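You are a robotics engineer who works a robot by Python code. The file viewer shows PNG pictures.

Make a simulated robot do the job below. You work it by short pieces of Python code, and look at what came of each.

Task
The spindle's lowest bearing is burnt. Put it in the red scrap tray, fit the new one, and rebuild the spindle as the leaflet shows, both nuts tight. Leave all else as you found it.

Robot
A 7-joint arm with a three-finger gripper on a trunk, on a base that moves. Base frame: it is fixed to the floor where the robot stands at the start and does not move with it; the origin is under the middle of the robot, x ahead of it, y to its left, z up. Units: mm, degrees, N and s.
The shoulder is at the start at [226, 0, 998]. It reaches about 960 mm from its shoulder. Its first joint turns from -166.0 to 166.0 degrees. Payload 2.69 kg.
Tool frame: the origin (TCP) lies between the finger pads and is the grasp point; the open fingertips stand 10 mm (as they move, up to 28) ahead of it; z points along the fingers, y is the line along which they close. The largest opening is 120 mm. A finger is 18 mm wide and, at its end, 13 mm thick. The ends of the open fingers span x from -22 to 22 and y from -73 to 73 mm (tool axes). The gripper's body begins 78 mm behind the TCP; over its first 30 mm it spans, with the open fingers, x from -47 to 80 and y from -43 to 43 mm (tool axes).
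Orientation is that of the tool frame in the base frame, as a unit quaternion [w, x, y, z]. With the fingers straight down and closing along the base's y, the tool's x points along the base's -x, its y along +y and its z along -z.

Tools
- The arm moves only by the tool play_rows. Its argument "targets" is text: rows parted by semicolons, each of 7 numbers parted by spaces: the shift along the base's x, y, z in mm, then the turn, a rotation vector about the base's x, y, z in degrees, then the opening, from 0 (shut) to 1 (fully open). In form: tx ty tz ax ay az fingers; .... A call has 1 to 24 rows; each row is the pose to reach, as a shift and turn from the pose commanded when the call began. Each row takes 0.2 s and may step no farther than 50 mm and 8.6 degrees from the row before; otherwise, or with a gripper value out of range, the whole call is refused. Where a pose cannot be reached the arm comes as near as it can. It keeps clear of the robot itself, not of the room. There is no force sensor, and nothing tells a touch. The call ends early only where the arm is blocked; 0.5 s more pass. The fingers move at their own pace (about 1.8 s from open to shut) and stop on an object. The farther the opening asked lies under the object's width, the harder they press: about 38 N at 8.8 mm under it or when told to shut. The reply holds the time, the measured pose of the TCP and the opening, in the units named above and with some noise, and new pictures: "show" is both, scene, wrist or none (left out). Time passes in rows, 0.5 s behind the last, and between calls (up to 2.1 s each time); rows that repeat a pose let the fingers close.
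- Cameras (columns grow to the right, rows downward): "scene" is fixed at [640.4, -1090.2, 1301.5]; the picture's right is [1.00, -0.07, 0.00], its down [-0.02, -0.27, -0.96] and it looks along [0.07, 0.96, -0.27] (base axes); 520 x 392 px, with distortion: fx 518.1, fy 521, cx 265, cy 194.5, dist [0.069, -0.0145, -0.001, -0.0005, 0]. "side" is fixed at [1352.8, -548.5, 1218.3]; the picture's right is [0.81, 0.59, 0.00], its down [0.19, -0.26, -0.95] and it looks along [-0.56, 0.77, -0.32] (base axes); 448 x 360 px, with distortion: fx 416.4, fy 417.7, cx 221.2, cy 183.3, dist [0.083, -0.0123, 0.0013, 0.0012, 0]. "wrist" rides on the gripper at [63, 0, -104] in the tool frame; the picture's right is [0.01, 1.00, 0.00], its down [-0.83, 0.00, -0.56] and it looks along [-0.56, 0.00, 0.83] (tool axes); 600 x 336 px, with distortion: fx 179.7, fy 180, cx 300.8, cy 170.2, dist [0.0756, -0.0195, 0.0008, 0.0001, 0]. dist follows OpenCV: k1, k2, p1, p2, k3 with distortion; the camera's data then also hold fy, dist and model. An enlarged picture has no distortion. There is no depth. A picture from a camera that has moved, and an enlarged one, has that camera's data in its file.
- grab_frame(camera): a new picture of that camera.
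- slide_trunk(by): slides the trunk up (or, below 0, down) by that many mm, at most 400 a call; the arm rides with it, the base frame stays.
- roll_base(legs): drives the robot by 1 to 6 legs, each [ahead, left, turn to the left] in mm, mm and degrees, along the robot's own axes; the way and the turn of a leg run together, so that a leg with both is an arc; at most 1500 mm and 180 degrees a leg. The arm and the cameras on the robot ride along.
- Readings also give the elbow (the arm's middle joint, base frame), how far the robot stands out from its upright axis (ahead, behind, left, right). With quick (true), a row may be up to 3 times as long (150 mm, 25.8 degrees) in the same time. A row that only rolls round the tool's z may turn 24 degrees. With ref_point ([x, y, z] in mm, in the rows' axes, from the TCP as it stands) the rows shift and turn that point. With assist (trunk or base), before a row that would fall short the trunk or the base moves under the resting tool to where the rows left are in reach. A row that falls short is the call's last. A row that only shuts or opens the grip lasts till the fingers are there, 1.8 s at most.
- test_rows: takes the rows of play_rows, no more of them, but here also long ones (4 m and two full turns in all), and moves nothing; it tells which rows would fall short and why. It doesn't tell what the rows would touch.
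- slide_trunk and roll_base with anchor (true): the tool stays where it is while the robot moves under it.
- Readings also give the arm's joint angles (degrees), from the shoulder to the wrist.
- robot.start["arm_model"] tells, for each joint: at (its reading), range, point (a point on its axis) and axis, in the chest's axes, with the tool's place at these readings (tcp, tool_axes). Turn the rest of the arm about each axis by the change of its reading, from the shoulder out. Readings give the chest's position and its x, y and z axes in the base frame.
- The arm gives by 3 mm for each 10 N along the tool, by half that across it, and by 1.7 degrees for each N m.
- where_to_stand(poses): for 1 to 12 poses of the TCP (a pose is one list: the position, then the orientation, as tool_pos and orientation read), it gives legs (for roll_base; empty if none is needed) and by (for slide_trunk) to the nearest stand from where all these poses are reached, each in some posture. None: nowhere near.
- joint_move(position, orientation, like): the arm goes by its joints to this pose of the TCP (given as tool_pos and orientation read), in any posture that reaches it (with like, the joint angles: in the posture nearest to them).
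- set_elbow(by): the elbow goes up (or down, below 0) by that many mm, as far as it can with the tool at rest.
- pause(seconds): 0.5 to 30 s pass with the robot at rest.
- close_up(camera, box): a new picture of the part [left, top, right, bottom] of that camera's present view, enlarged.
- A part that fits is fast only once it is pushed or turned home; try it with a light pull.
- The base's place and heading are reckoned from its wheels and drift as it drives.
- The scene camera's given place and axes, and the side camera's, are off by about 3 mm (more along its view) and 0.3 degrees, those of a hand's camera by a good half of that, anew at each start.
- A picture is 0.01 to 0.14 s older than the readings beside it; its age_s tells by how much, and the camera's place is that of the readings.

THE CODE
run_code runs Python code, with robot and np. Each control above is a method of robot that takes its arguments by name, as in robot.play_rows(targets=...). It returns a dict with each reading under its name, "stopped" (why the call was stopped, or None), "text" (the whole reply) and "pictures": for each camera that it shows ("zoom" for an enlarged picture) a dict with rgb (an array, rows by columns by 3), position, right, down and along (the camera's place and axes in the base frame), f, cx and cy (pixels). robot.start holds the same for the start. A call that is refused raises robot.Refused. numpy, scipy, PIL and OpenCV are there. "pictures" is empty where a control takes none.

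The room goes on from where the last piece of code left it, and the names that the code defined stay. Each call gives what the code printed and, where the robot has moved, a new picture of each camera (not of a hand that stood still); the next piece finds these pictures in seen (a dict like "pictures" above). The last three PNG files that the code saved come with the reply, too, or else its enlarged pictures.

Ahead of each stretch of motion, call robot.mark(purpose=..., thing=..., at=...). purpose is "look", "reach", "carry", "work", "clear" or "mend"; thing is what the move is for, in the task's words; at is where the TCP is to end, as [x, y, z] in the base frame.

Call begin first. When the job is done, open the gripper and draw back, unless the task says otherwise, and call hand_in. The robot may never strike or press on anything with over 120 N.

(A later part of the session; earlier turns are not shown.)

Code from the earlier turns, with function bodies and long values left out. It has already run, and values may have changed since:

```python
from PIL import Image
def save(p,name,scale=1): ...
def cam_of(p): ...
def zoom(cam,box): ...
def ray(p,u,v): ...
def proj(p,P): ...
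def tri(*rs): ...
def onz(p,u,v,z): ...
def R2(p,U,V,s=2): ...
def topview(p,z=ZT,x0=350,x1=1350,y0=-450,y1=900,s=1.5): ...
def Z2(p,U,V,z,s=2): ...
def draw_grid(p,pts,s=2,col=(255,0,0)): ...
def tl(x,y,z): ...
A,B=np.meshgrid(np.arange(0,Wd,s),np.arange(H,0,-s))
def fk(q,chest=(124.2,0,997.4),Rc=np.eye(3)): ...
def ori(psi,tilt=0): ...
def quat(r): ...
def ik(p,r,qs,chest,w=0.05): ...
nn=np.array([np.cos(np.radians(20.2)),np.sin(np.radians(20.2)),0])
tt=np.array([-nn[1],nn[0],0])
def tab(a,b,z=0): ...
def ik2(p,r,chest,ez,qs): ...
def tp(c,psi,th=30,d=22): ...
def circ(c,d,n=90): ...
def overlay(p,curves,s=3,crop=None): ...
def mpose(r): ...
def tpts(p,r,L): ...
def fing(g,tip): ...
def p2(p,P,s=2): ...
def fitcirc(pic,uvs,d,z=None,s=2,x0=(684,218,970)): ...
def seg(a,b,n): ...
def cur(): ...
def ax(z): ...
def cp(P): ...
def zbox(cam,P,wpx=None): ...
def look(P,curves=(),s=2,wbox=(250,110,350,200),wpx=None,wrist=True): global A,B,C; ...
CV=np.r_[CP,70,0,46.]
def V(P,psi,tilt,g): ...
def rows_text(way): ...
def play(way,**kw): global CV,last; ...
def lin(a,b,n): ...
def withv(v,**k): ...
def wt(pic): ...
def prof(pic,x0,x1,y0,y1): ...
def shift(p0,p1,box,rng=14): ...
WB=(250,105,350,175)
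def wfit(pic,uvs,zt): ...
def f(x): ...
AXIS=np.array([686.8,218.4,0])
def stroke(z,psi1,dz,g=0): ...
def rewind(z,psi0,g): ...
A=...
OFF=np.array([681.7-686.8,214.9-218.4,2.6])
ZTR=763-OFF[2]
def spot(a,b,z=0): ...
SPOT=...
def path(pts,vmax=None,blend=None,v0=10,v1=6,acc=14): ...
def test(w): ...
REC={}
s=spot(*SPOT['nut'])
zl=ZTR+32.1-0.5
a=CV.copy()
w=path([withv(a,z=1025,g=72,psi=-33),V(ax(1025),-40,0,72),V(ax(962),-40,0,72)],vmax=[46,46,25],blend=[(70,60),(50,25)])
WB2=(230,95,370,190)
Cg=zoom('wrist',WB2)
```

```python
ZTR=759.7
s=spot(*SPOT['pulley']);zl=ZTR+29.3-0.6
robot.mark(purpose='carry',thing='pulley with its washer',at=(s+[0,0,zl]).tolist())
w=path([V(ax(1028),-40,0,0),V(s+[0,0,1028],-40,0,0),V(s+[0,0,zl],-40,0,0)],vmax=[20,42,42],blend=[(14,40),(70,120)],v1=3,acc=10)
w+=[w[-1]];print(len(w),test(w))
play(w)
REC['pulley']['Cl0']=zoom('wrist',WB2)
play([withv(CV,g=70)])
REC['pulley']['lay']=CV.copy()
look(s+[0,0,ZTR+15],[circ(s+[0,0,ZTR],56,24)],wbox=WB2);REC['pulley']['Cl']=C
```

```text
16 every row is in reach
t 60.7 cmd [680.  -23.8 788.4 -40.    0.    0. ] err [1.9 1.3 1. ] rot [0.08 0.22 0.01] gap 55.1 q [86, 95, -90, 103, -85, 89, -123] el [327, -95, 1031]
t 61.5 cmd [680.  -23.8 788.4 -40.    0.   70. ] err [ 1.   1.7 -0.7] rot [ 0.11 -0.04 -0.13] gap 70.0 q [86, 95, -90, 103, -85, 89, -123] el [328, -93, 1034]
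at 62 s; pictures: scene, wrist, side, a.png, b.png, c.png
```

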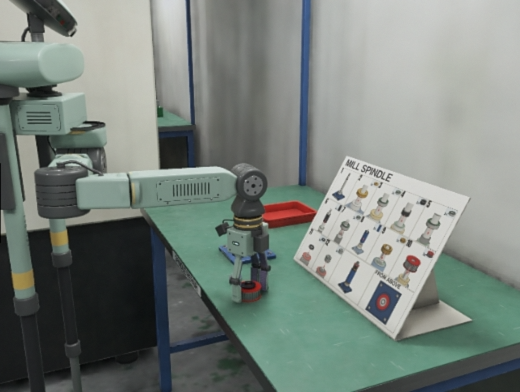

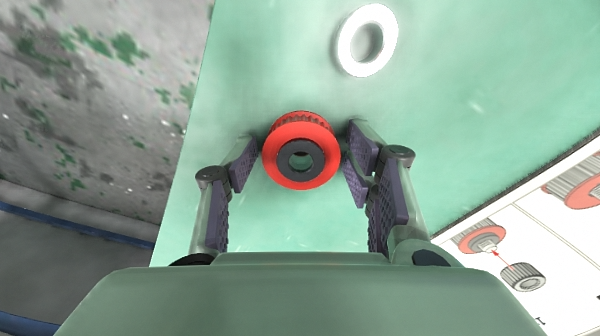

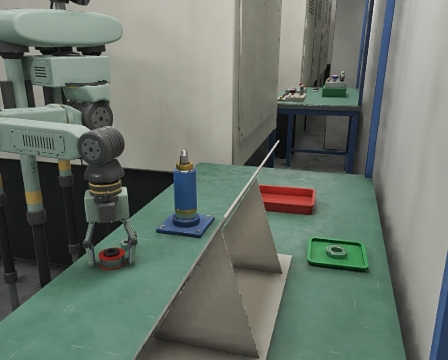

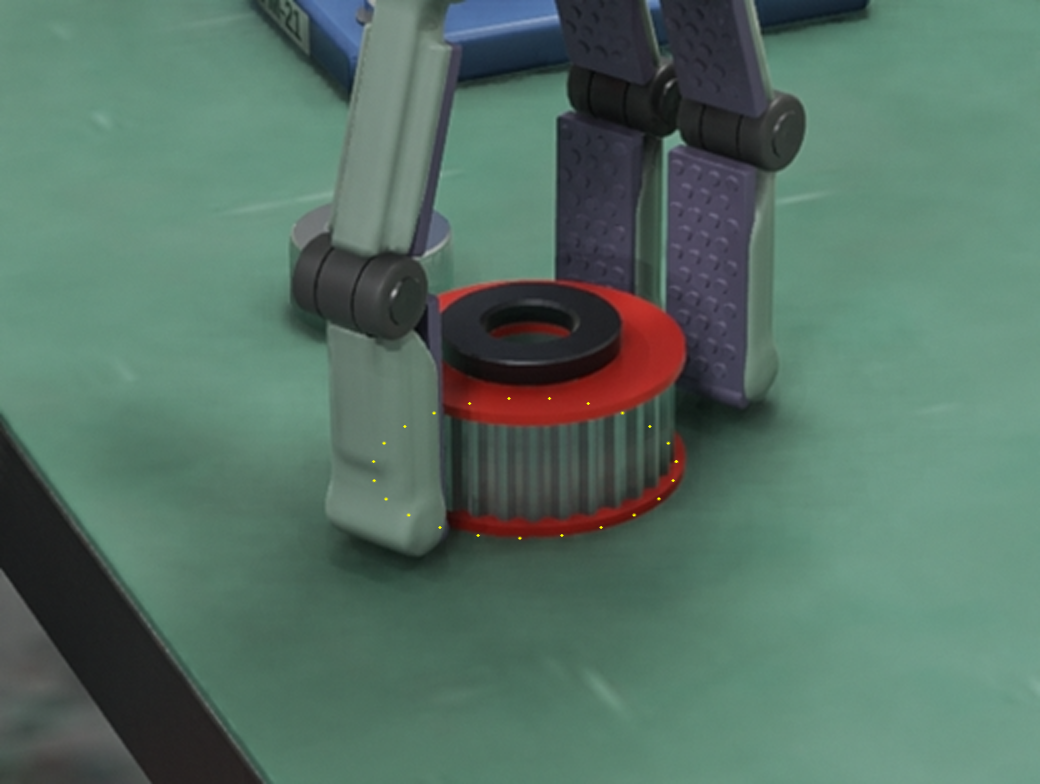

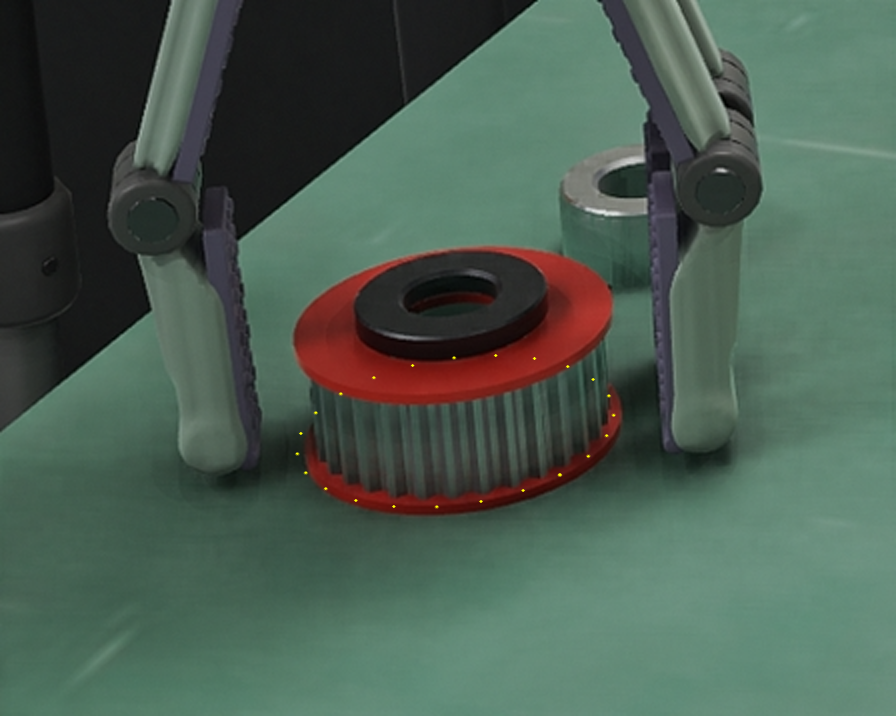

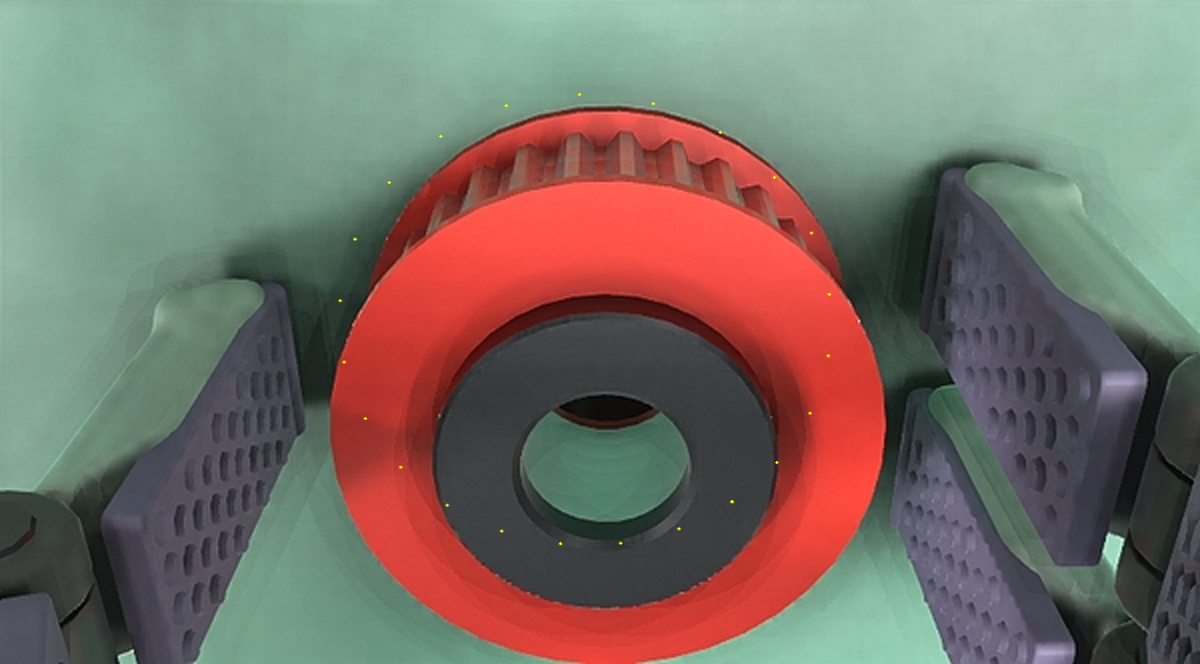

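```python
def roll_on(w,psi1,i0,i1):
    """spread a turn to psi1 smoothly over rows i0..i1"""
    psi0=CV[3];n=i1-i0+1
    wt_=np.minimum(np.minimum(np.arange(1,n+1),np.arange(n,0,-1)),2).astype(float);c=np.cumsum(wt_)/wt_.sum()
    for i,v in enumerate(w):
        v[3]=psi0 if i<i0 else psi1 if i>i1 else psi0+(psi1-psi0)*c[i-i0]
    return w
a=CV.copy()
w=path([withv(a,z=1022,g=64),V(ax(1022),-40,0,56),V(ax(947),-40,0,56)],vmax=[40,40,25],blend=[(70,70),(50,20)])
w=roll_on(w,-292,2,len(w)-2);print(np.array(w).round(0))
print(robot.test_rows(targets=rows_text(w))['text'])
```

```text
[[ 680.  -24.  804.  -40.    0.   70.]
 [ 680.  -24.  833.  -40.    0.   69.]
 [ 680.  -24.  871.  -50.    0.   68.]
 [ 680.  -24.  909.  -72.    0.   67.]
 [ 680.  -24.  947.  -92.    0.   66.]
 [ 680.  -19.  985. -114.    0.   65.]
 [ 681.    5. 1013. -134.    0.   63.]
 [ 682.   42. 1022. -156.    0.   62.]
 [ 683.   80. 1022. -176.    0.   61.]
 [ 684.  119. 1022. -198.    0.   59.]
 [ 685.  157. 1022. -218.    0.   58.]
 [ 686.  193. 1020. -240.    0.   57.]
 [ 687.  218. 1006. -260.    0.   56.]
 [ 687.  218.  982. -282.    0.   56.]
 [ 687.  218.  959. -292.    0.   56.]
 [ 687.  218.  947. -292.    0.   56.]]
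every row is in reach
at 62 s; pictures: scene, wrist, side
```

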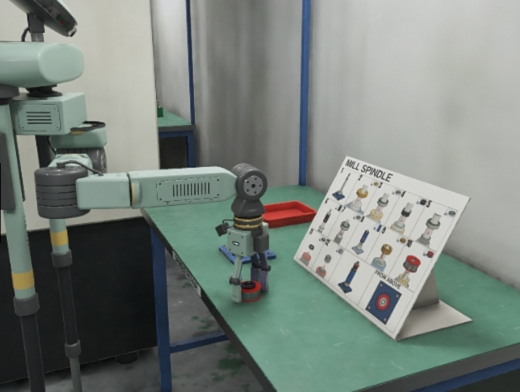

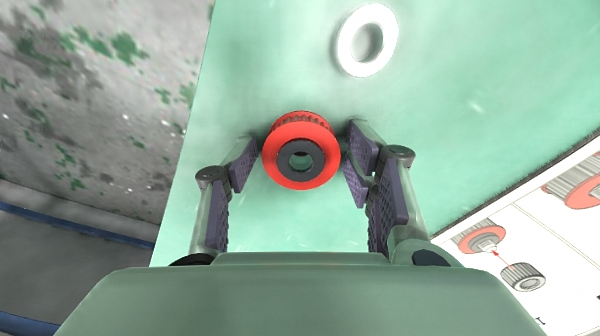

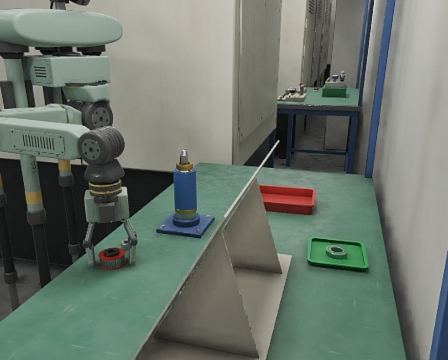

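```python
robot.mark(purpose='reach',thing='brass nut',at=ax(947).tolist())
play(w,quick=True)
look(ax(940),wbox=WB2)
```

```text
t 65.1 cmd [ 686.8  218.4  947.  -292.     0.    56. ] err [-0.2 -0.1 -1.6] rot [0.13 0.22 0.08] gap 57.1 q [68, 114, -77, 112, -63, 92, 160] el [423, -28, 1150]
at 65 s; pictures: scene, wrist, side, a.png, b.png, c.png
```

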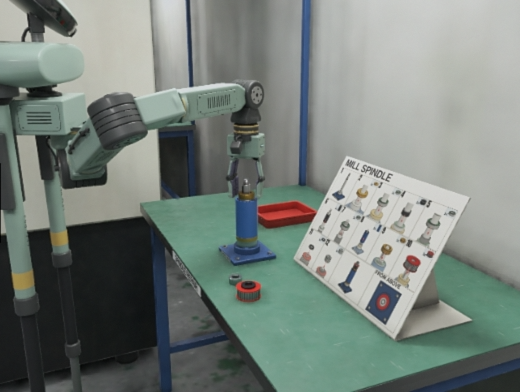

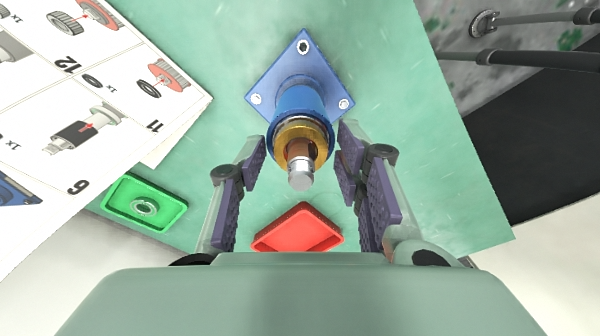

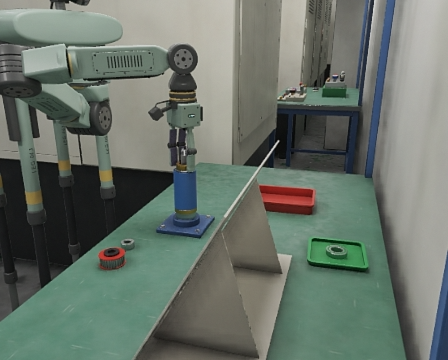

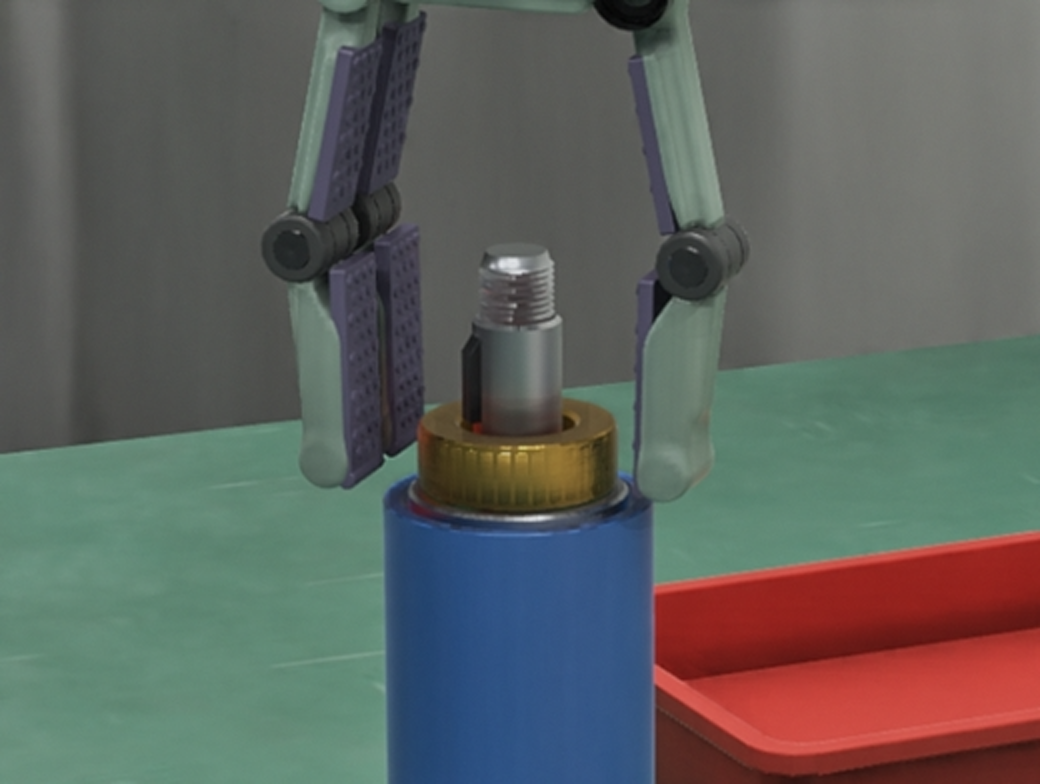

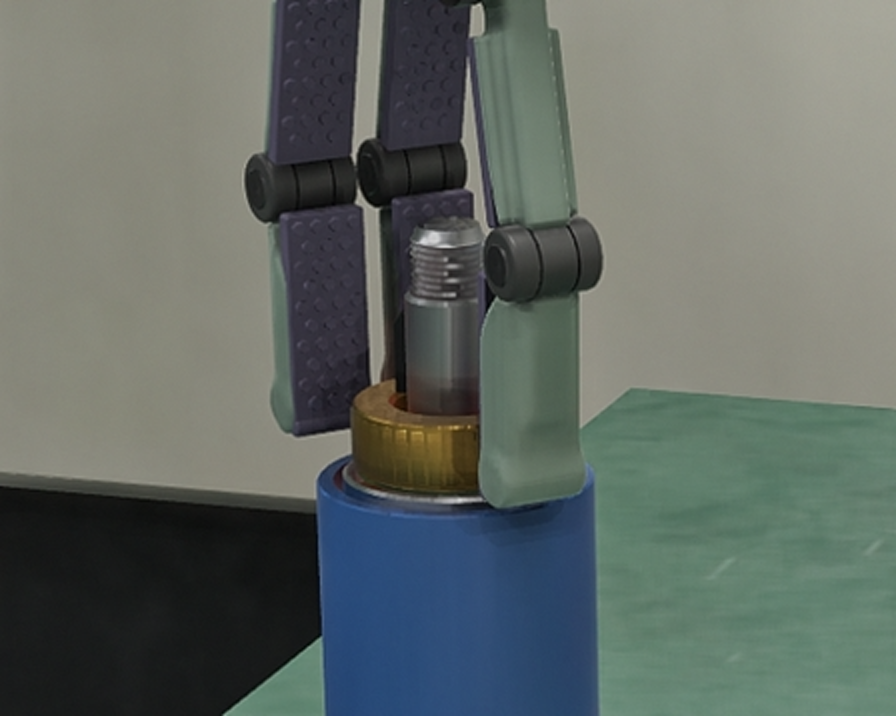

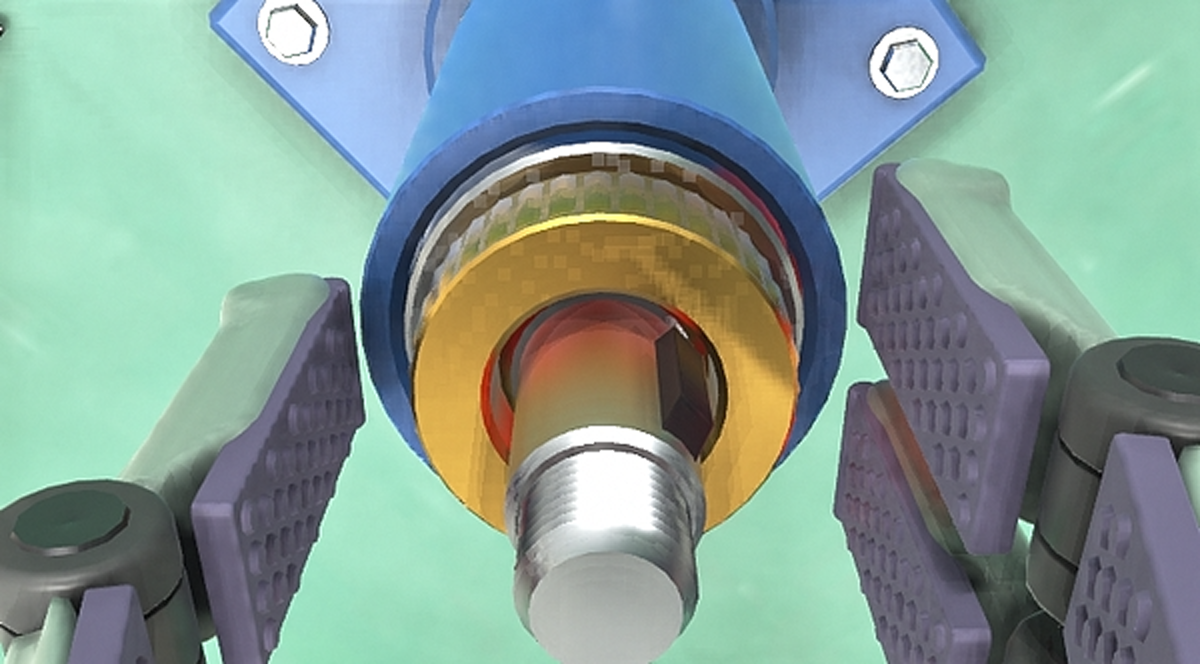

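```python
CV[3]+=360
REC['brass']=dict(A0=A,B0=B,C0=C)
robot.mark(purpose='work',thing='unscrew the brass nut',at=ax(947).tolist())
A_prev=A
stroke(947,392,1)
look(ax(940),wbox=WB2)
print(shift(A_prev,A,(207,198,240,252)))
```

```text
t 69.4 cmd [686.8 218.4 948.  392.    0.    0. ] err [-0.6 -1.4  1.1] rot [0.05 0.25 0.05] gap 40.8 q [64, 103, -70, 112, -70, 103, -160] el [448, -37, 1090]
(array([0.97, 0.37]), 0.46192052960395813)
at 69 s; pictures: scene, wrist, side, a.png, b.png, c.png
```

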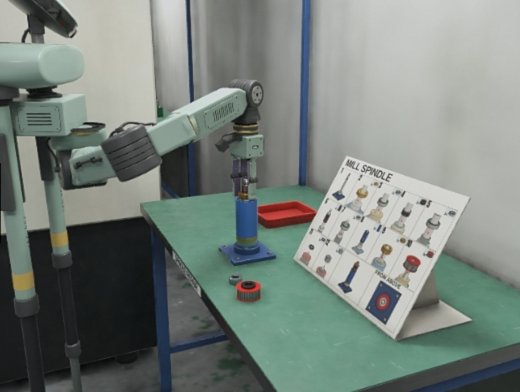

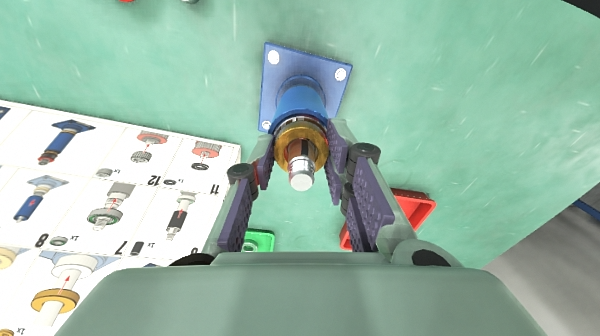

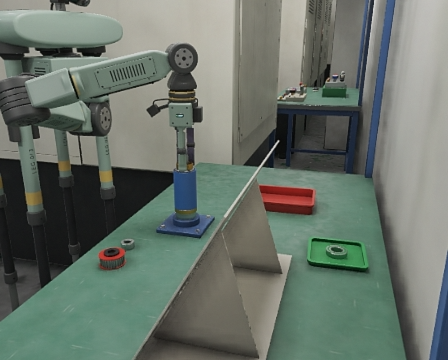

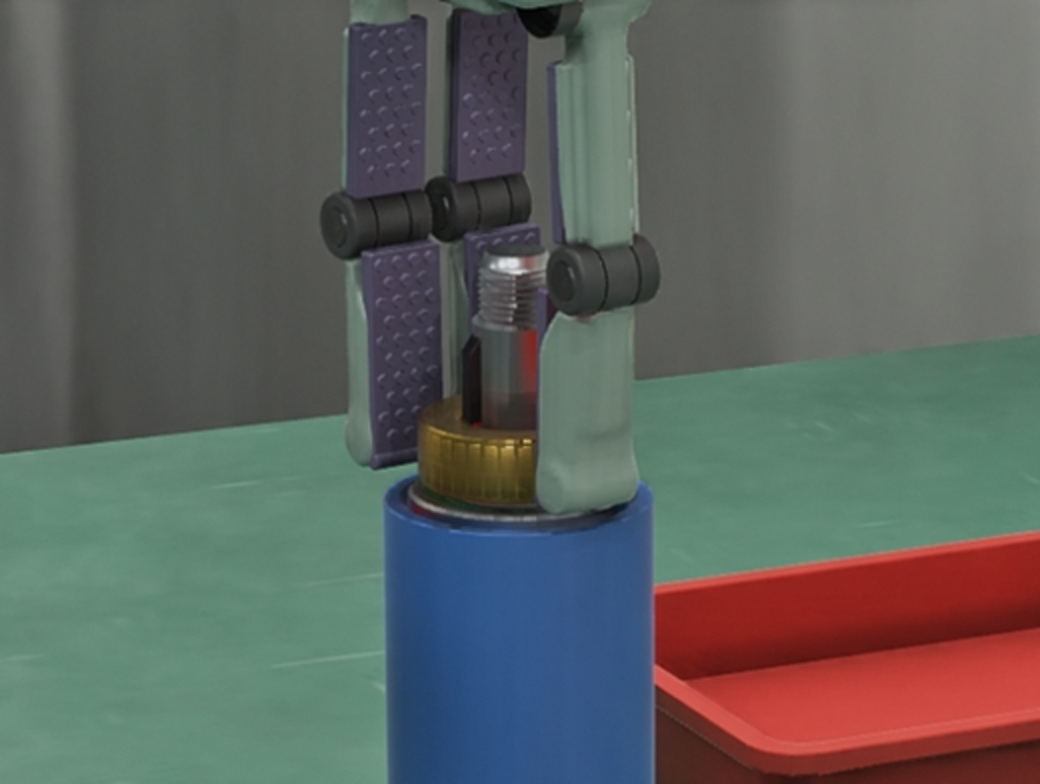

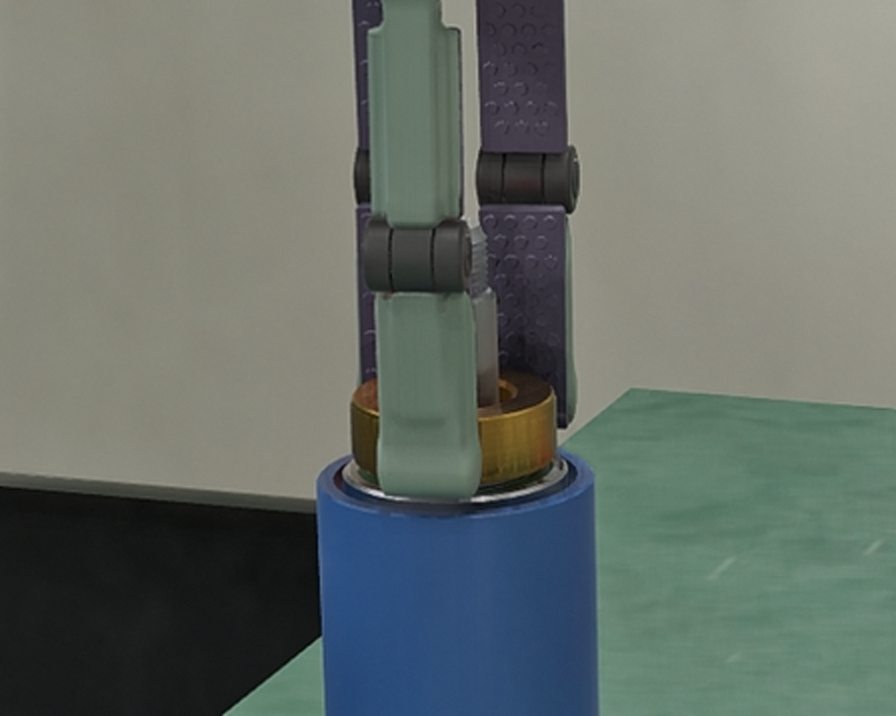

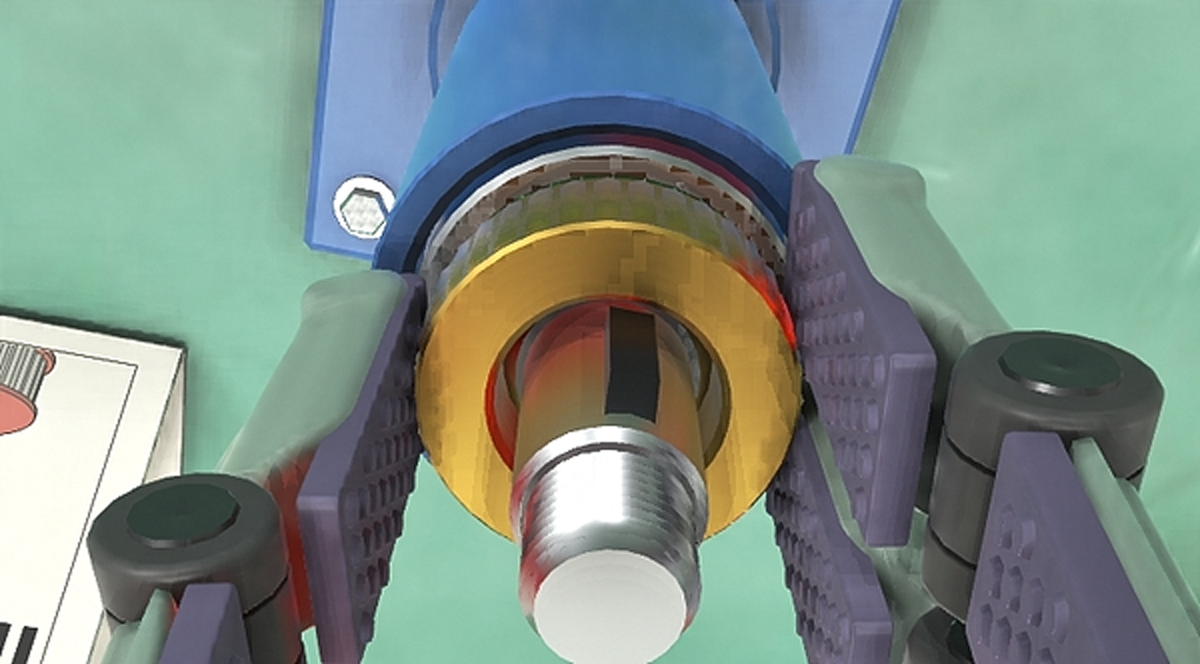

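```python
def brass_top(B):
    im=B['rgb'][120:250,262:272].astype(float);m=((im[...,0]-im[...,2])/(im.sum(2)+20)).mean(1)
    i=np.argmax(m>0.1);return 120+i-(m[i]-0.1)/(m[i]-m[i-1])
print(brass_top(REC['brass']['B0']),brass_top(B))
zn=948.3;nstroke=1;t0=brass_top(B)
for k in range(4):
    rewind(zn,68,53)
    stroke(zn,392,5);nstroke+=1
    B=zbox('side',ax(940));t1=brass_top(B);print('stroke',nstroke,'rise px',t0-t1)
    if abs(t0-t1-3.1)>1.6: break
    t0=t1;zn+=1.35
look(ax(940),wbox=WB2)
```

```text
122.97320086137016 189.16127784440712
t 73.4 cmd [686.8 218.4 948.3  68.    0.   53. ] err [ 0.6  0.  -1.6] rot [ 0.13  0.22 -0.02] gap 52.8 q [68, 114, -77, 112, -63, 92, 160] el [422, -26, 1154]
t 77.8 cmd [686.8 218.4 953.3 392.    0.    0. ] err [ 1.2 -0.2 -3.6] rot [-0.11 -0.03  0.05] gap 41.0 q [64, 103, -70, 112, -70, 103, -159] el [450, -39, 1091]
stroke 2 rise px 3.1481176777919018
t 81.7 cmd [686.8 218.4 949.6  68.    0.   53. ] err [0.4 0.8 0.1] rot [-0.19 -0.13 -0.27] gap 53.0 q [68, 114, -77, 112, -62, 92, 160] el [422, -30, 1152]
t 86.0 cmd [686.8 218.4 954.6 392.    0.    0. ] err [ 1.3  1.2 -3.2] rot [-0.16 -0.28 -0.06] gap 40.6 q [64, 102, -69, 112, -71, 104, -159] el [452, -38, 1085]
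stroke 3 rise px 2.9620992058154627
t 89.8 cmd [686.8 218.4 951.   68.    0.   53. ] err [-0.1  0.6  1.1] rot [-0.09 -0.06 -0.33] gap 53.5 q [68, 114, -76, 112, -62, 93, 160] el [422, -26, 1154]
t 94.0 cmd [686.8 218.4 956.  392.    0.    0. ] err [ 1.2  1.  -2.8] rot [-0.14  0.08  0.05] gap 40.6 q [63, 102, -69, 112, -71, 105, -159] el [451, -37, 1085]
stroke 4 rise px 3.0108565938259915
t 98.3 cmd [686.8 218.4 952.4  68.    0.   53. ] err [ 0.5  1.7 -0.1] rot [-0.03 -0.16 -0.27] gap 52.8 q [67, 114, -76, 112, -63, 93, 160] el [423, -27, 1152]
t 102.7 cmd [686.8 218.4 957.4 392.    0.    0. ] err [-0.1  0.3  0.4] rot [-0.28  0.16 -0.2 ] gap 40.4 q [64, 106, -70, 111, -68, 102, -160] el [448, -34, 1103]
stroke 5 rise px 9.286866072510236
at 103 s; pictures: scene, wrist, side, a.png, b.png, c.png
```

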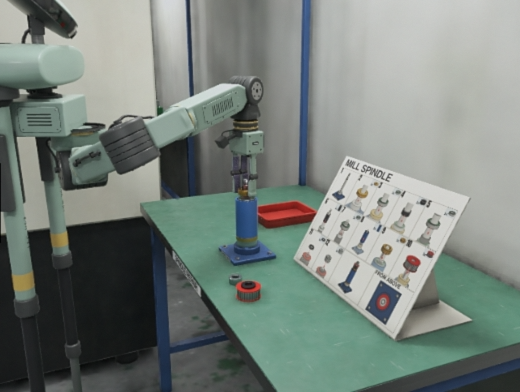

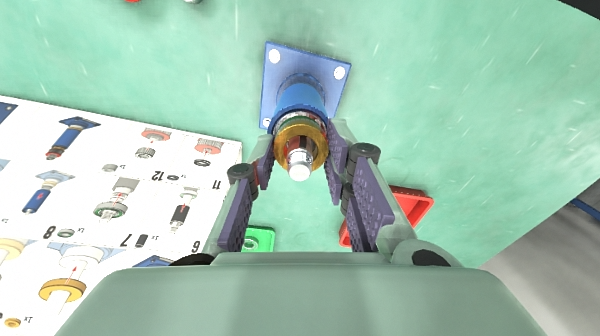

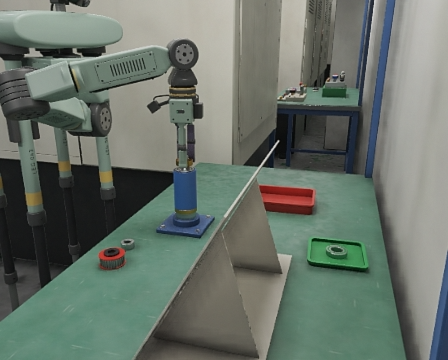

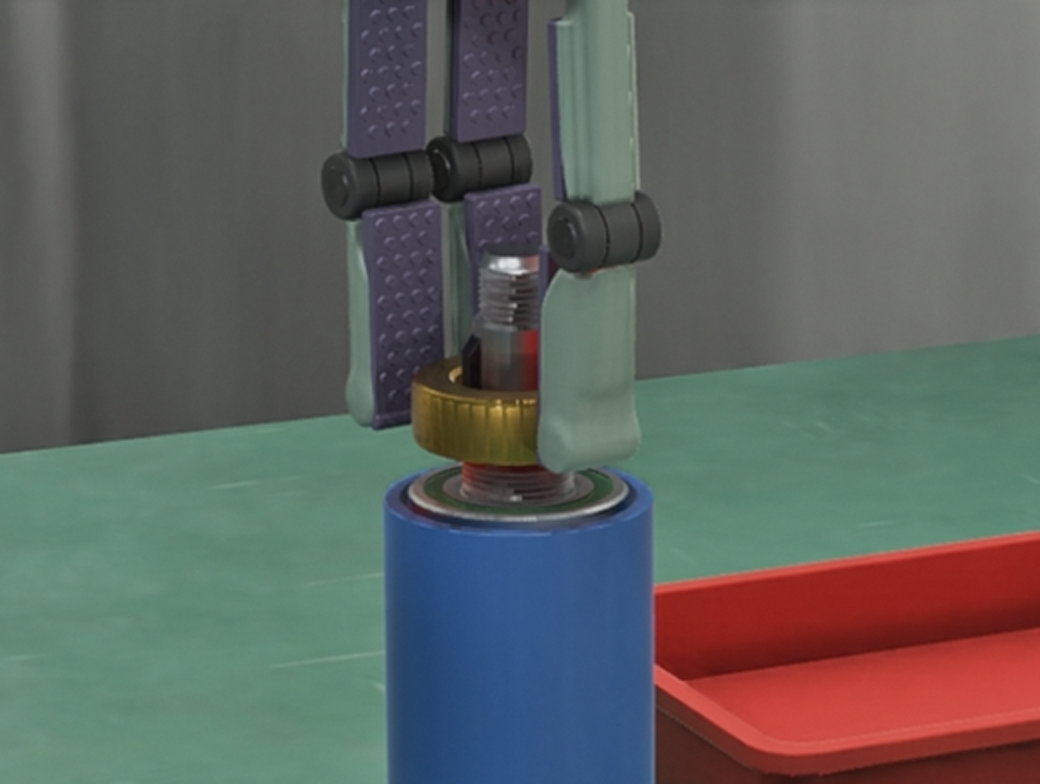

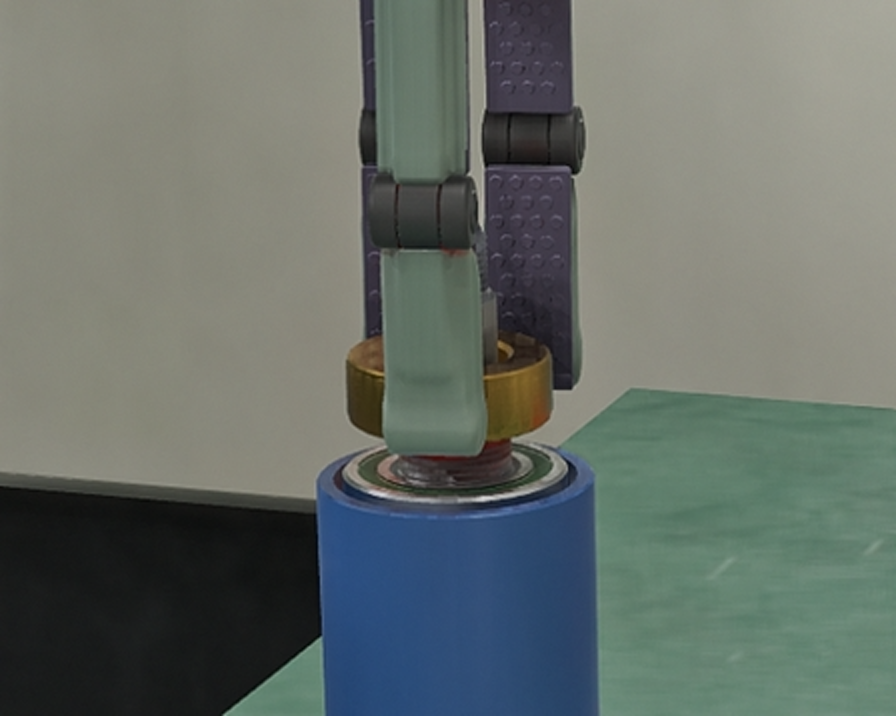

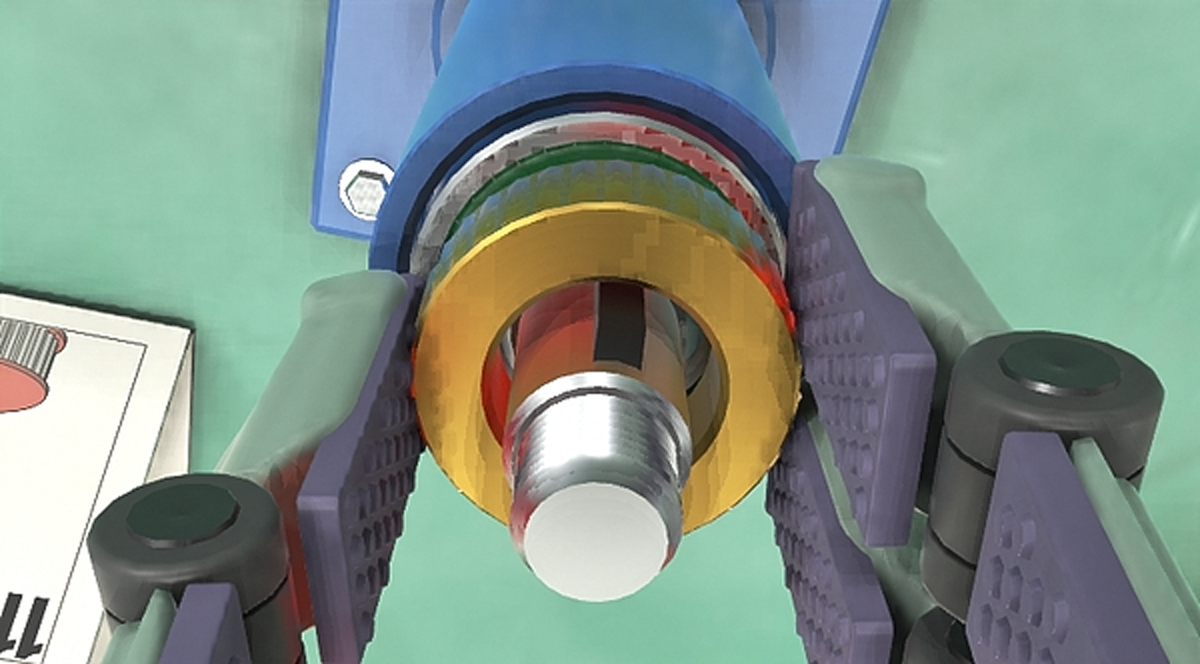

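```python
def ov2(curves,s=3,crop=None,pics=None):
    ims=[]
    for pic in (pics or (A,B)):
        im=overlay(pic,[cp(c) for c in curves],s)
        if crop is not None:
            u,v=(proj(pic,cp(crop[0]))[0]*s).astype(int);h=crop[1]
            im=np.pad(im,((h,h),(h,h),(0,0)))[v:v+2*h,u:u+2*h]
        ims.append(im)
    return np.hstack(ims)
c=ax(0)+[-1.4,0,0]
Image.fromarray(ov2([circ(c+[0,0,926.5],42,30),circ(c+[0,0,942.5],42,30),circ(ax(916.7),47,30),circ(ax(972),12.6,12)],4,(ax(942),330))).save('a.png')
for z in (12,14,16): print(z,wfit(C,[(607,203),(414,370),(801,370),(455,487),(760,487),(480,243),(735,243)],z),wfit(C,[(607,277),(484,385),(731,385),(530,297),(685,297)],z))
print('shaft top',wfit(C,[(596,484),(596,602),(524,543),(668,543)],957.4-972))
```

```text
12 [ 2.54 -0.07 39.85] [ 2.64 -0.08 25.29]
14 [ 1.48 -0.06 40.54] [ 1.58 -0.07 25.73]
16 [ 0.42 -0.05 41.23] [ 0.53 -0.06 26.16]
shaft top [ 1.91 -1.1  12.24]
at 103 s; pictures: a.png
```

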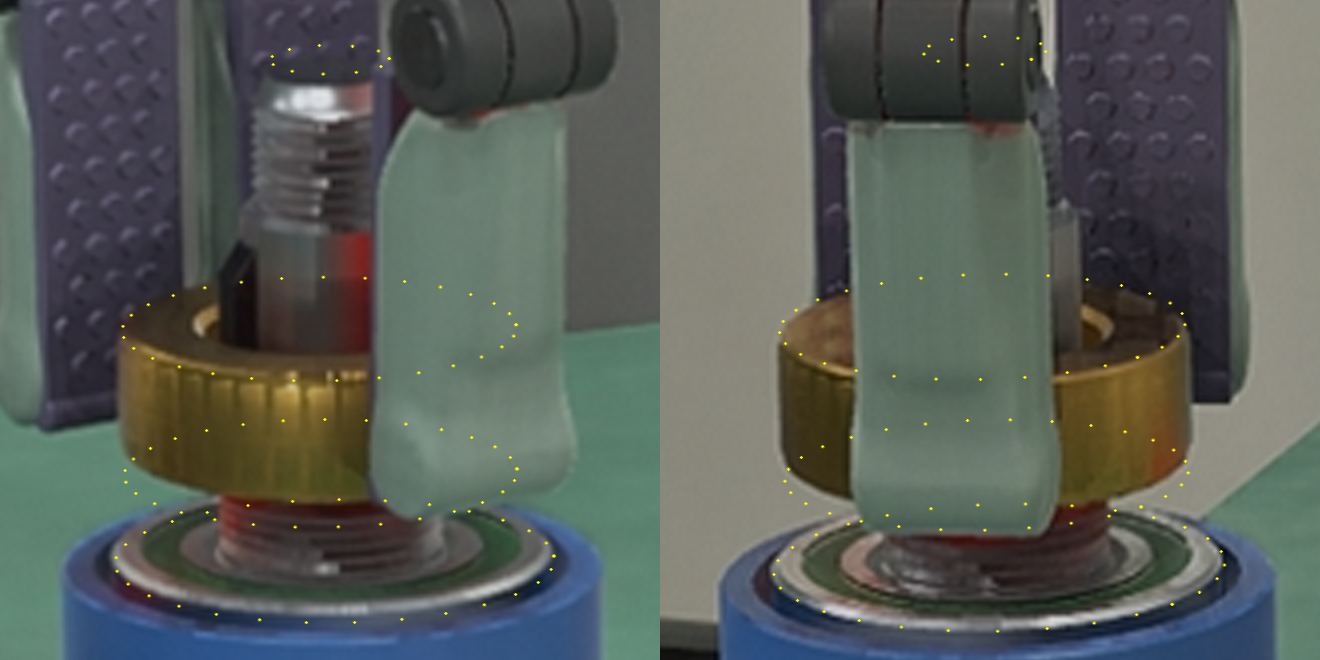

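```python
REC['brass'].update(A=A,B=B,C=C,cv=CV.copy(),off=29.7)
CV[3]-=360
s=spot(*SPOT['brass']);zl=ZTR+29.7-0.7
robot.mark(purpose='carry',thing='brass nut',at=(s+[0,0,zl]).tolist())
w=path([V(ax(1030),32,0,0),V(s+[0,0,1030],-20,0,0),V(s+[0,0,zl],-30,0,0)],vmax=[16,46,46],blend=[(16,40),(90,120)],v0=5,v1=3,acc=12)
w+=[w[-1]];print(len(w),test(w))
play(w)
REC['brass']['Cl0']=zoom('wrist',WB2)
play([withv(CV,g=56)])
REC['brass']['lay']=CV.copy()
look(s+[0,0,ZTR+15],[circ(s+[0,0,ZTR],42,24)],wbox=WB2);REC['brass']['Cl']=C
Image.fromarray(np.hstack([REC['brass']['Cl0']['rgb'],C['rgb']])).save('c.png')
```

```text
19 every row is in reach
t 106.7 cmd [707.7 -98.9 788.7 -30.    0.    0. ] err [ 0.  -0.7 -0.2] rot [-0.16  0.28  0.34] gap 40.4 q [83, 92, -88, 87, -88, 92, -146] el [344, -92, 1007]
t 107.5 cmd [707.7 -98.9 788.7 -30.    0.   56. ] err [-1.2 -1.7  2.1] rot [-0.19  0.17 -0.27] gap 55.7 q [83, 92, -88, 87, -88, 92, -145] el [351, -90, 1009]
at 108 s; pictures: scene, wrist, side, a.png, b.png, c.png
```

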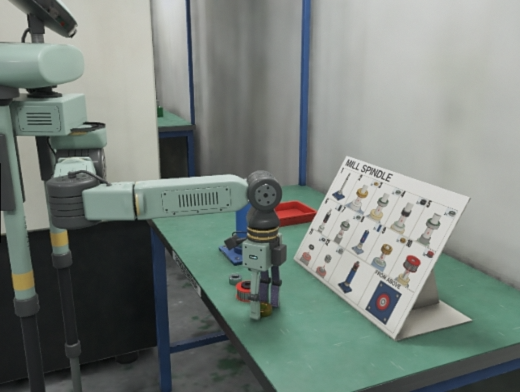

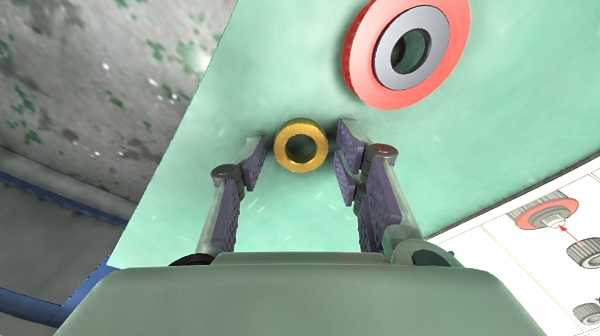

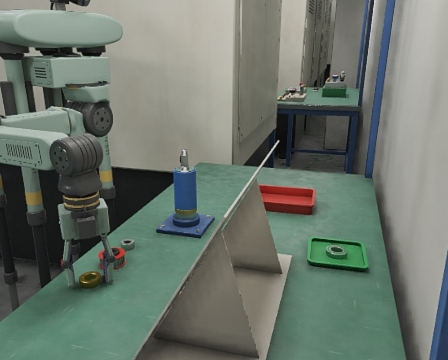

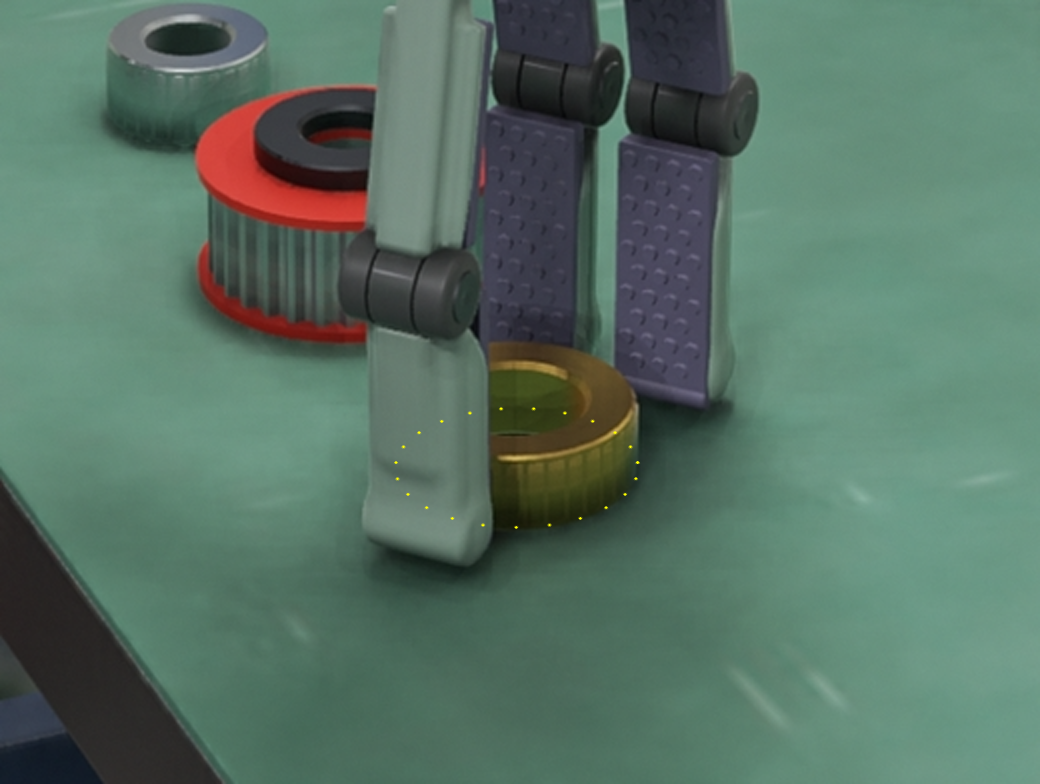

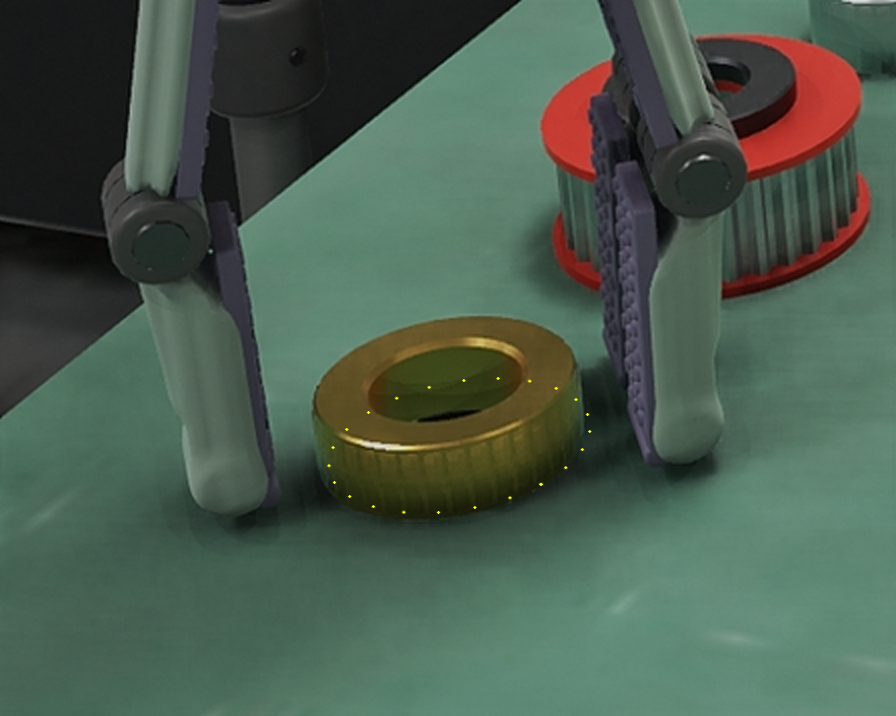

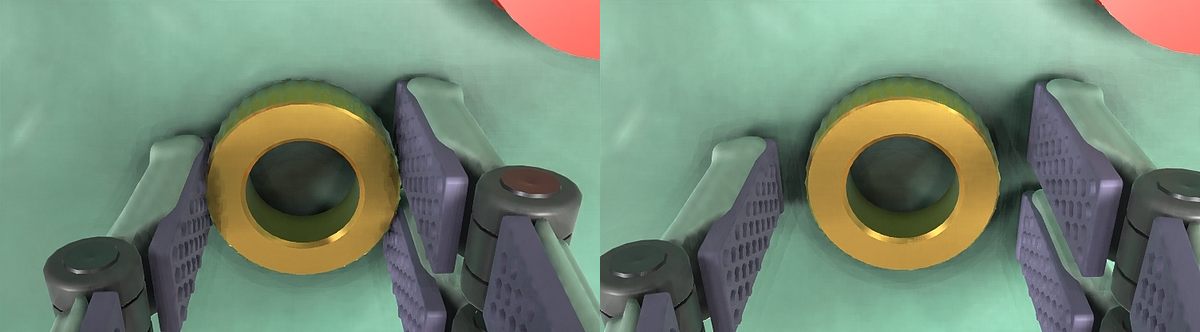

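```python
ZTR=759.0
a=CV.copy()
robot.mark(purpose='reach',thing='housing',at=ax(910).tolist())
w=path([withv(a,z=1022,g=72,psi=-35),V(ax(1022),-40,0,74),V(ax(910),-40,0,74)],vmax=[46,46,35],blend=[(130,110),(50,22)])
print(len(w),test(w))
play(w)
look(ax(915),wbox=WB2);REC['housing']=dict(A0=A,B0=B,C0=C,grip=CV.copy())
```

```text
16 every row is in reach
t 111.1 cmd [686.8 218.4 910.  -40.    0.   74. ] err [-1.   0.9 -0.2] rot [ 0.25  0.03 -0.24] gap 73.4 q [66, 107, -78, 115, -69, 93, -89] el [434, -39, 1112]
at 111 s; pictures: scene, wrist, side, a.png, b.png, c.png
```

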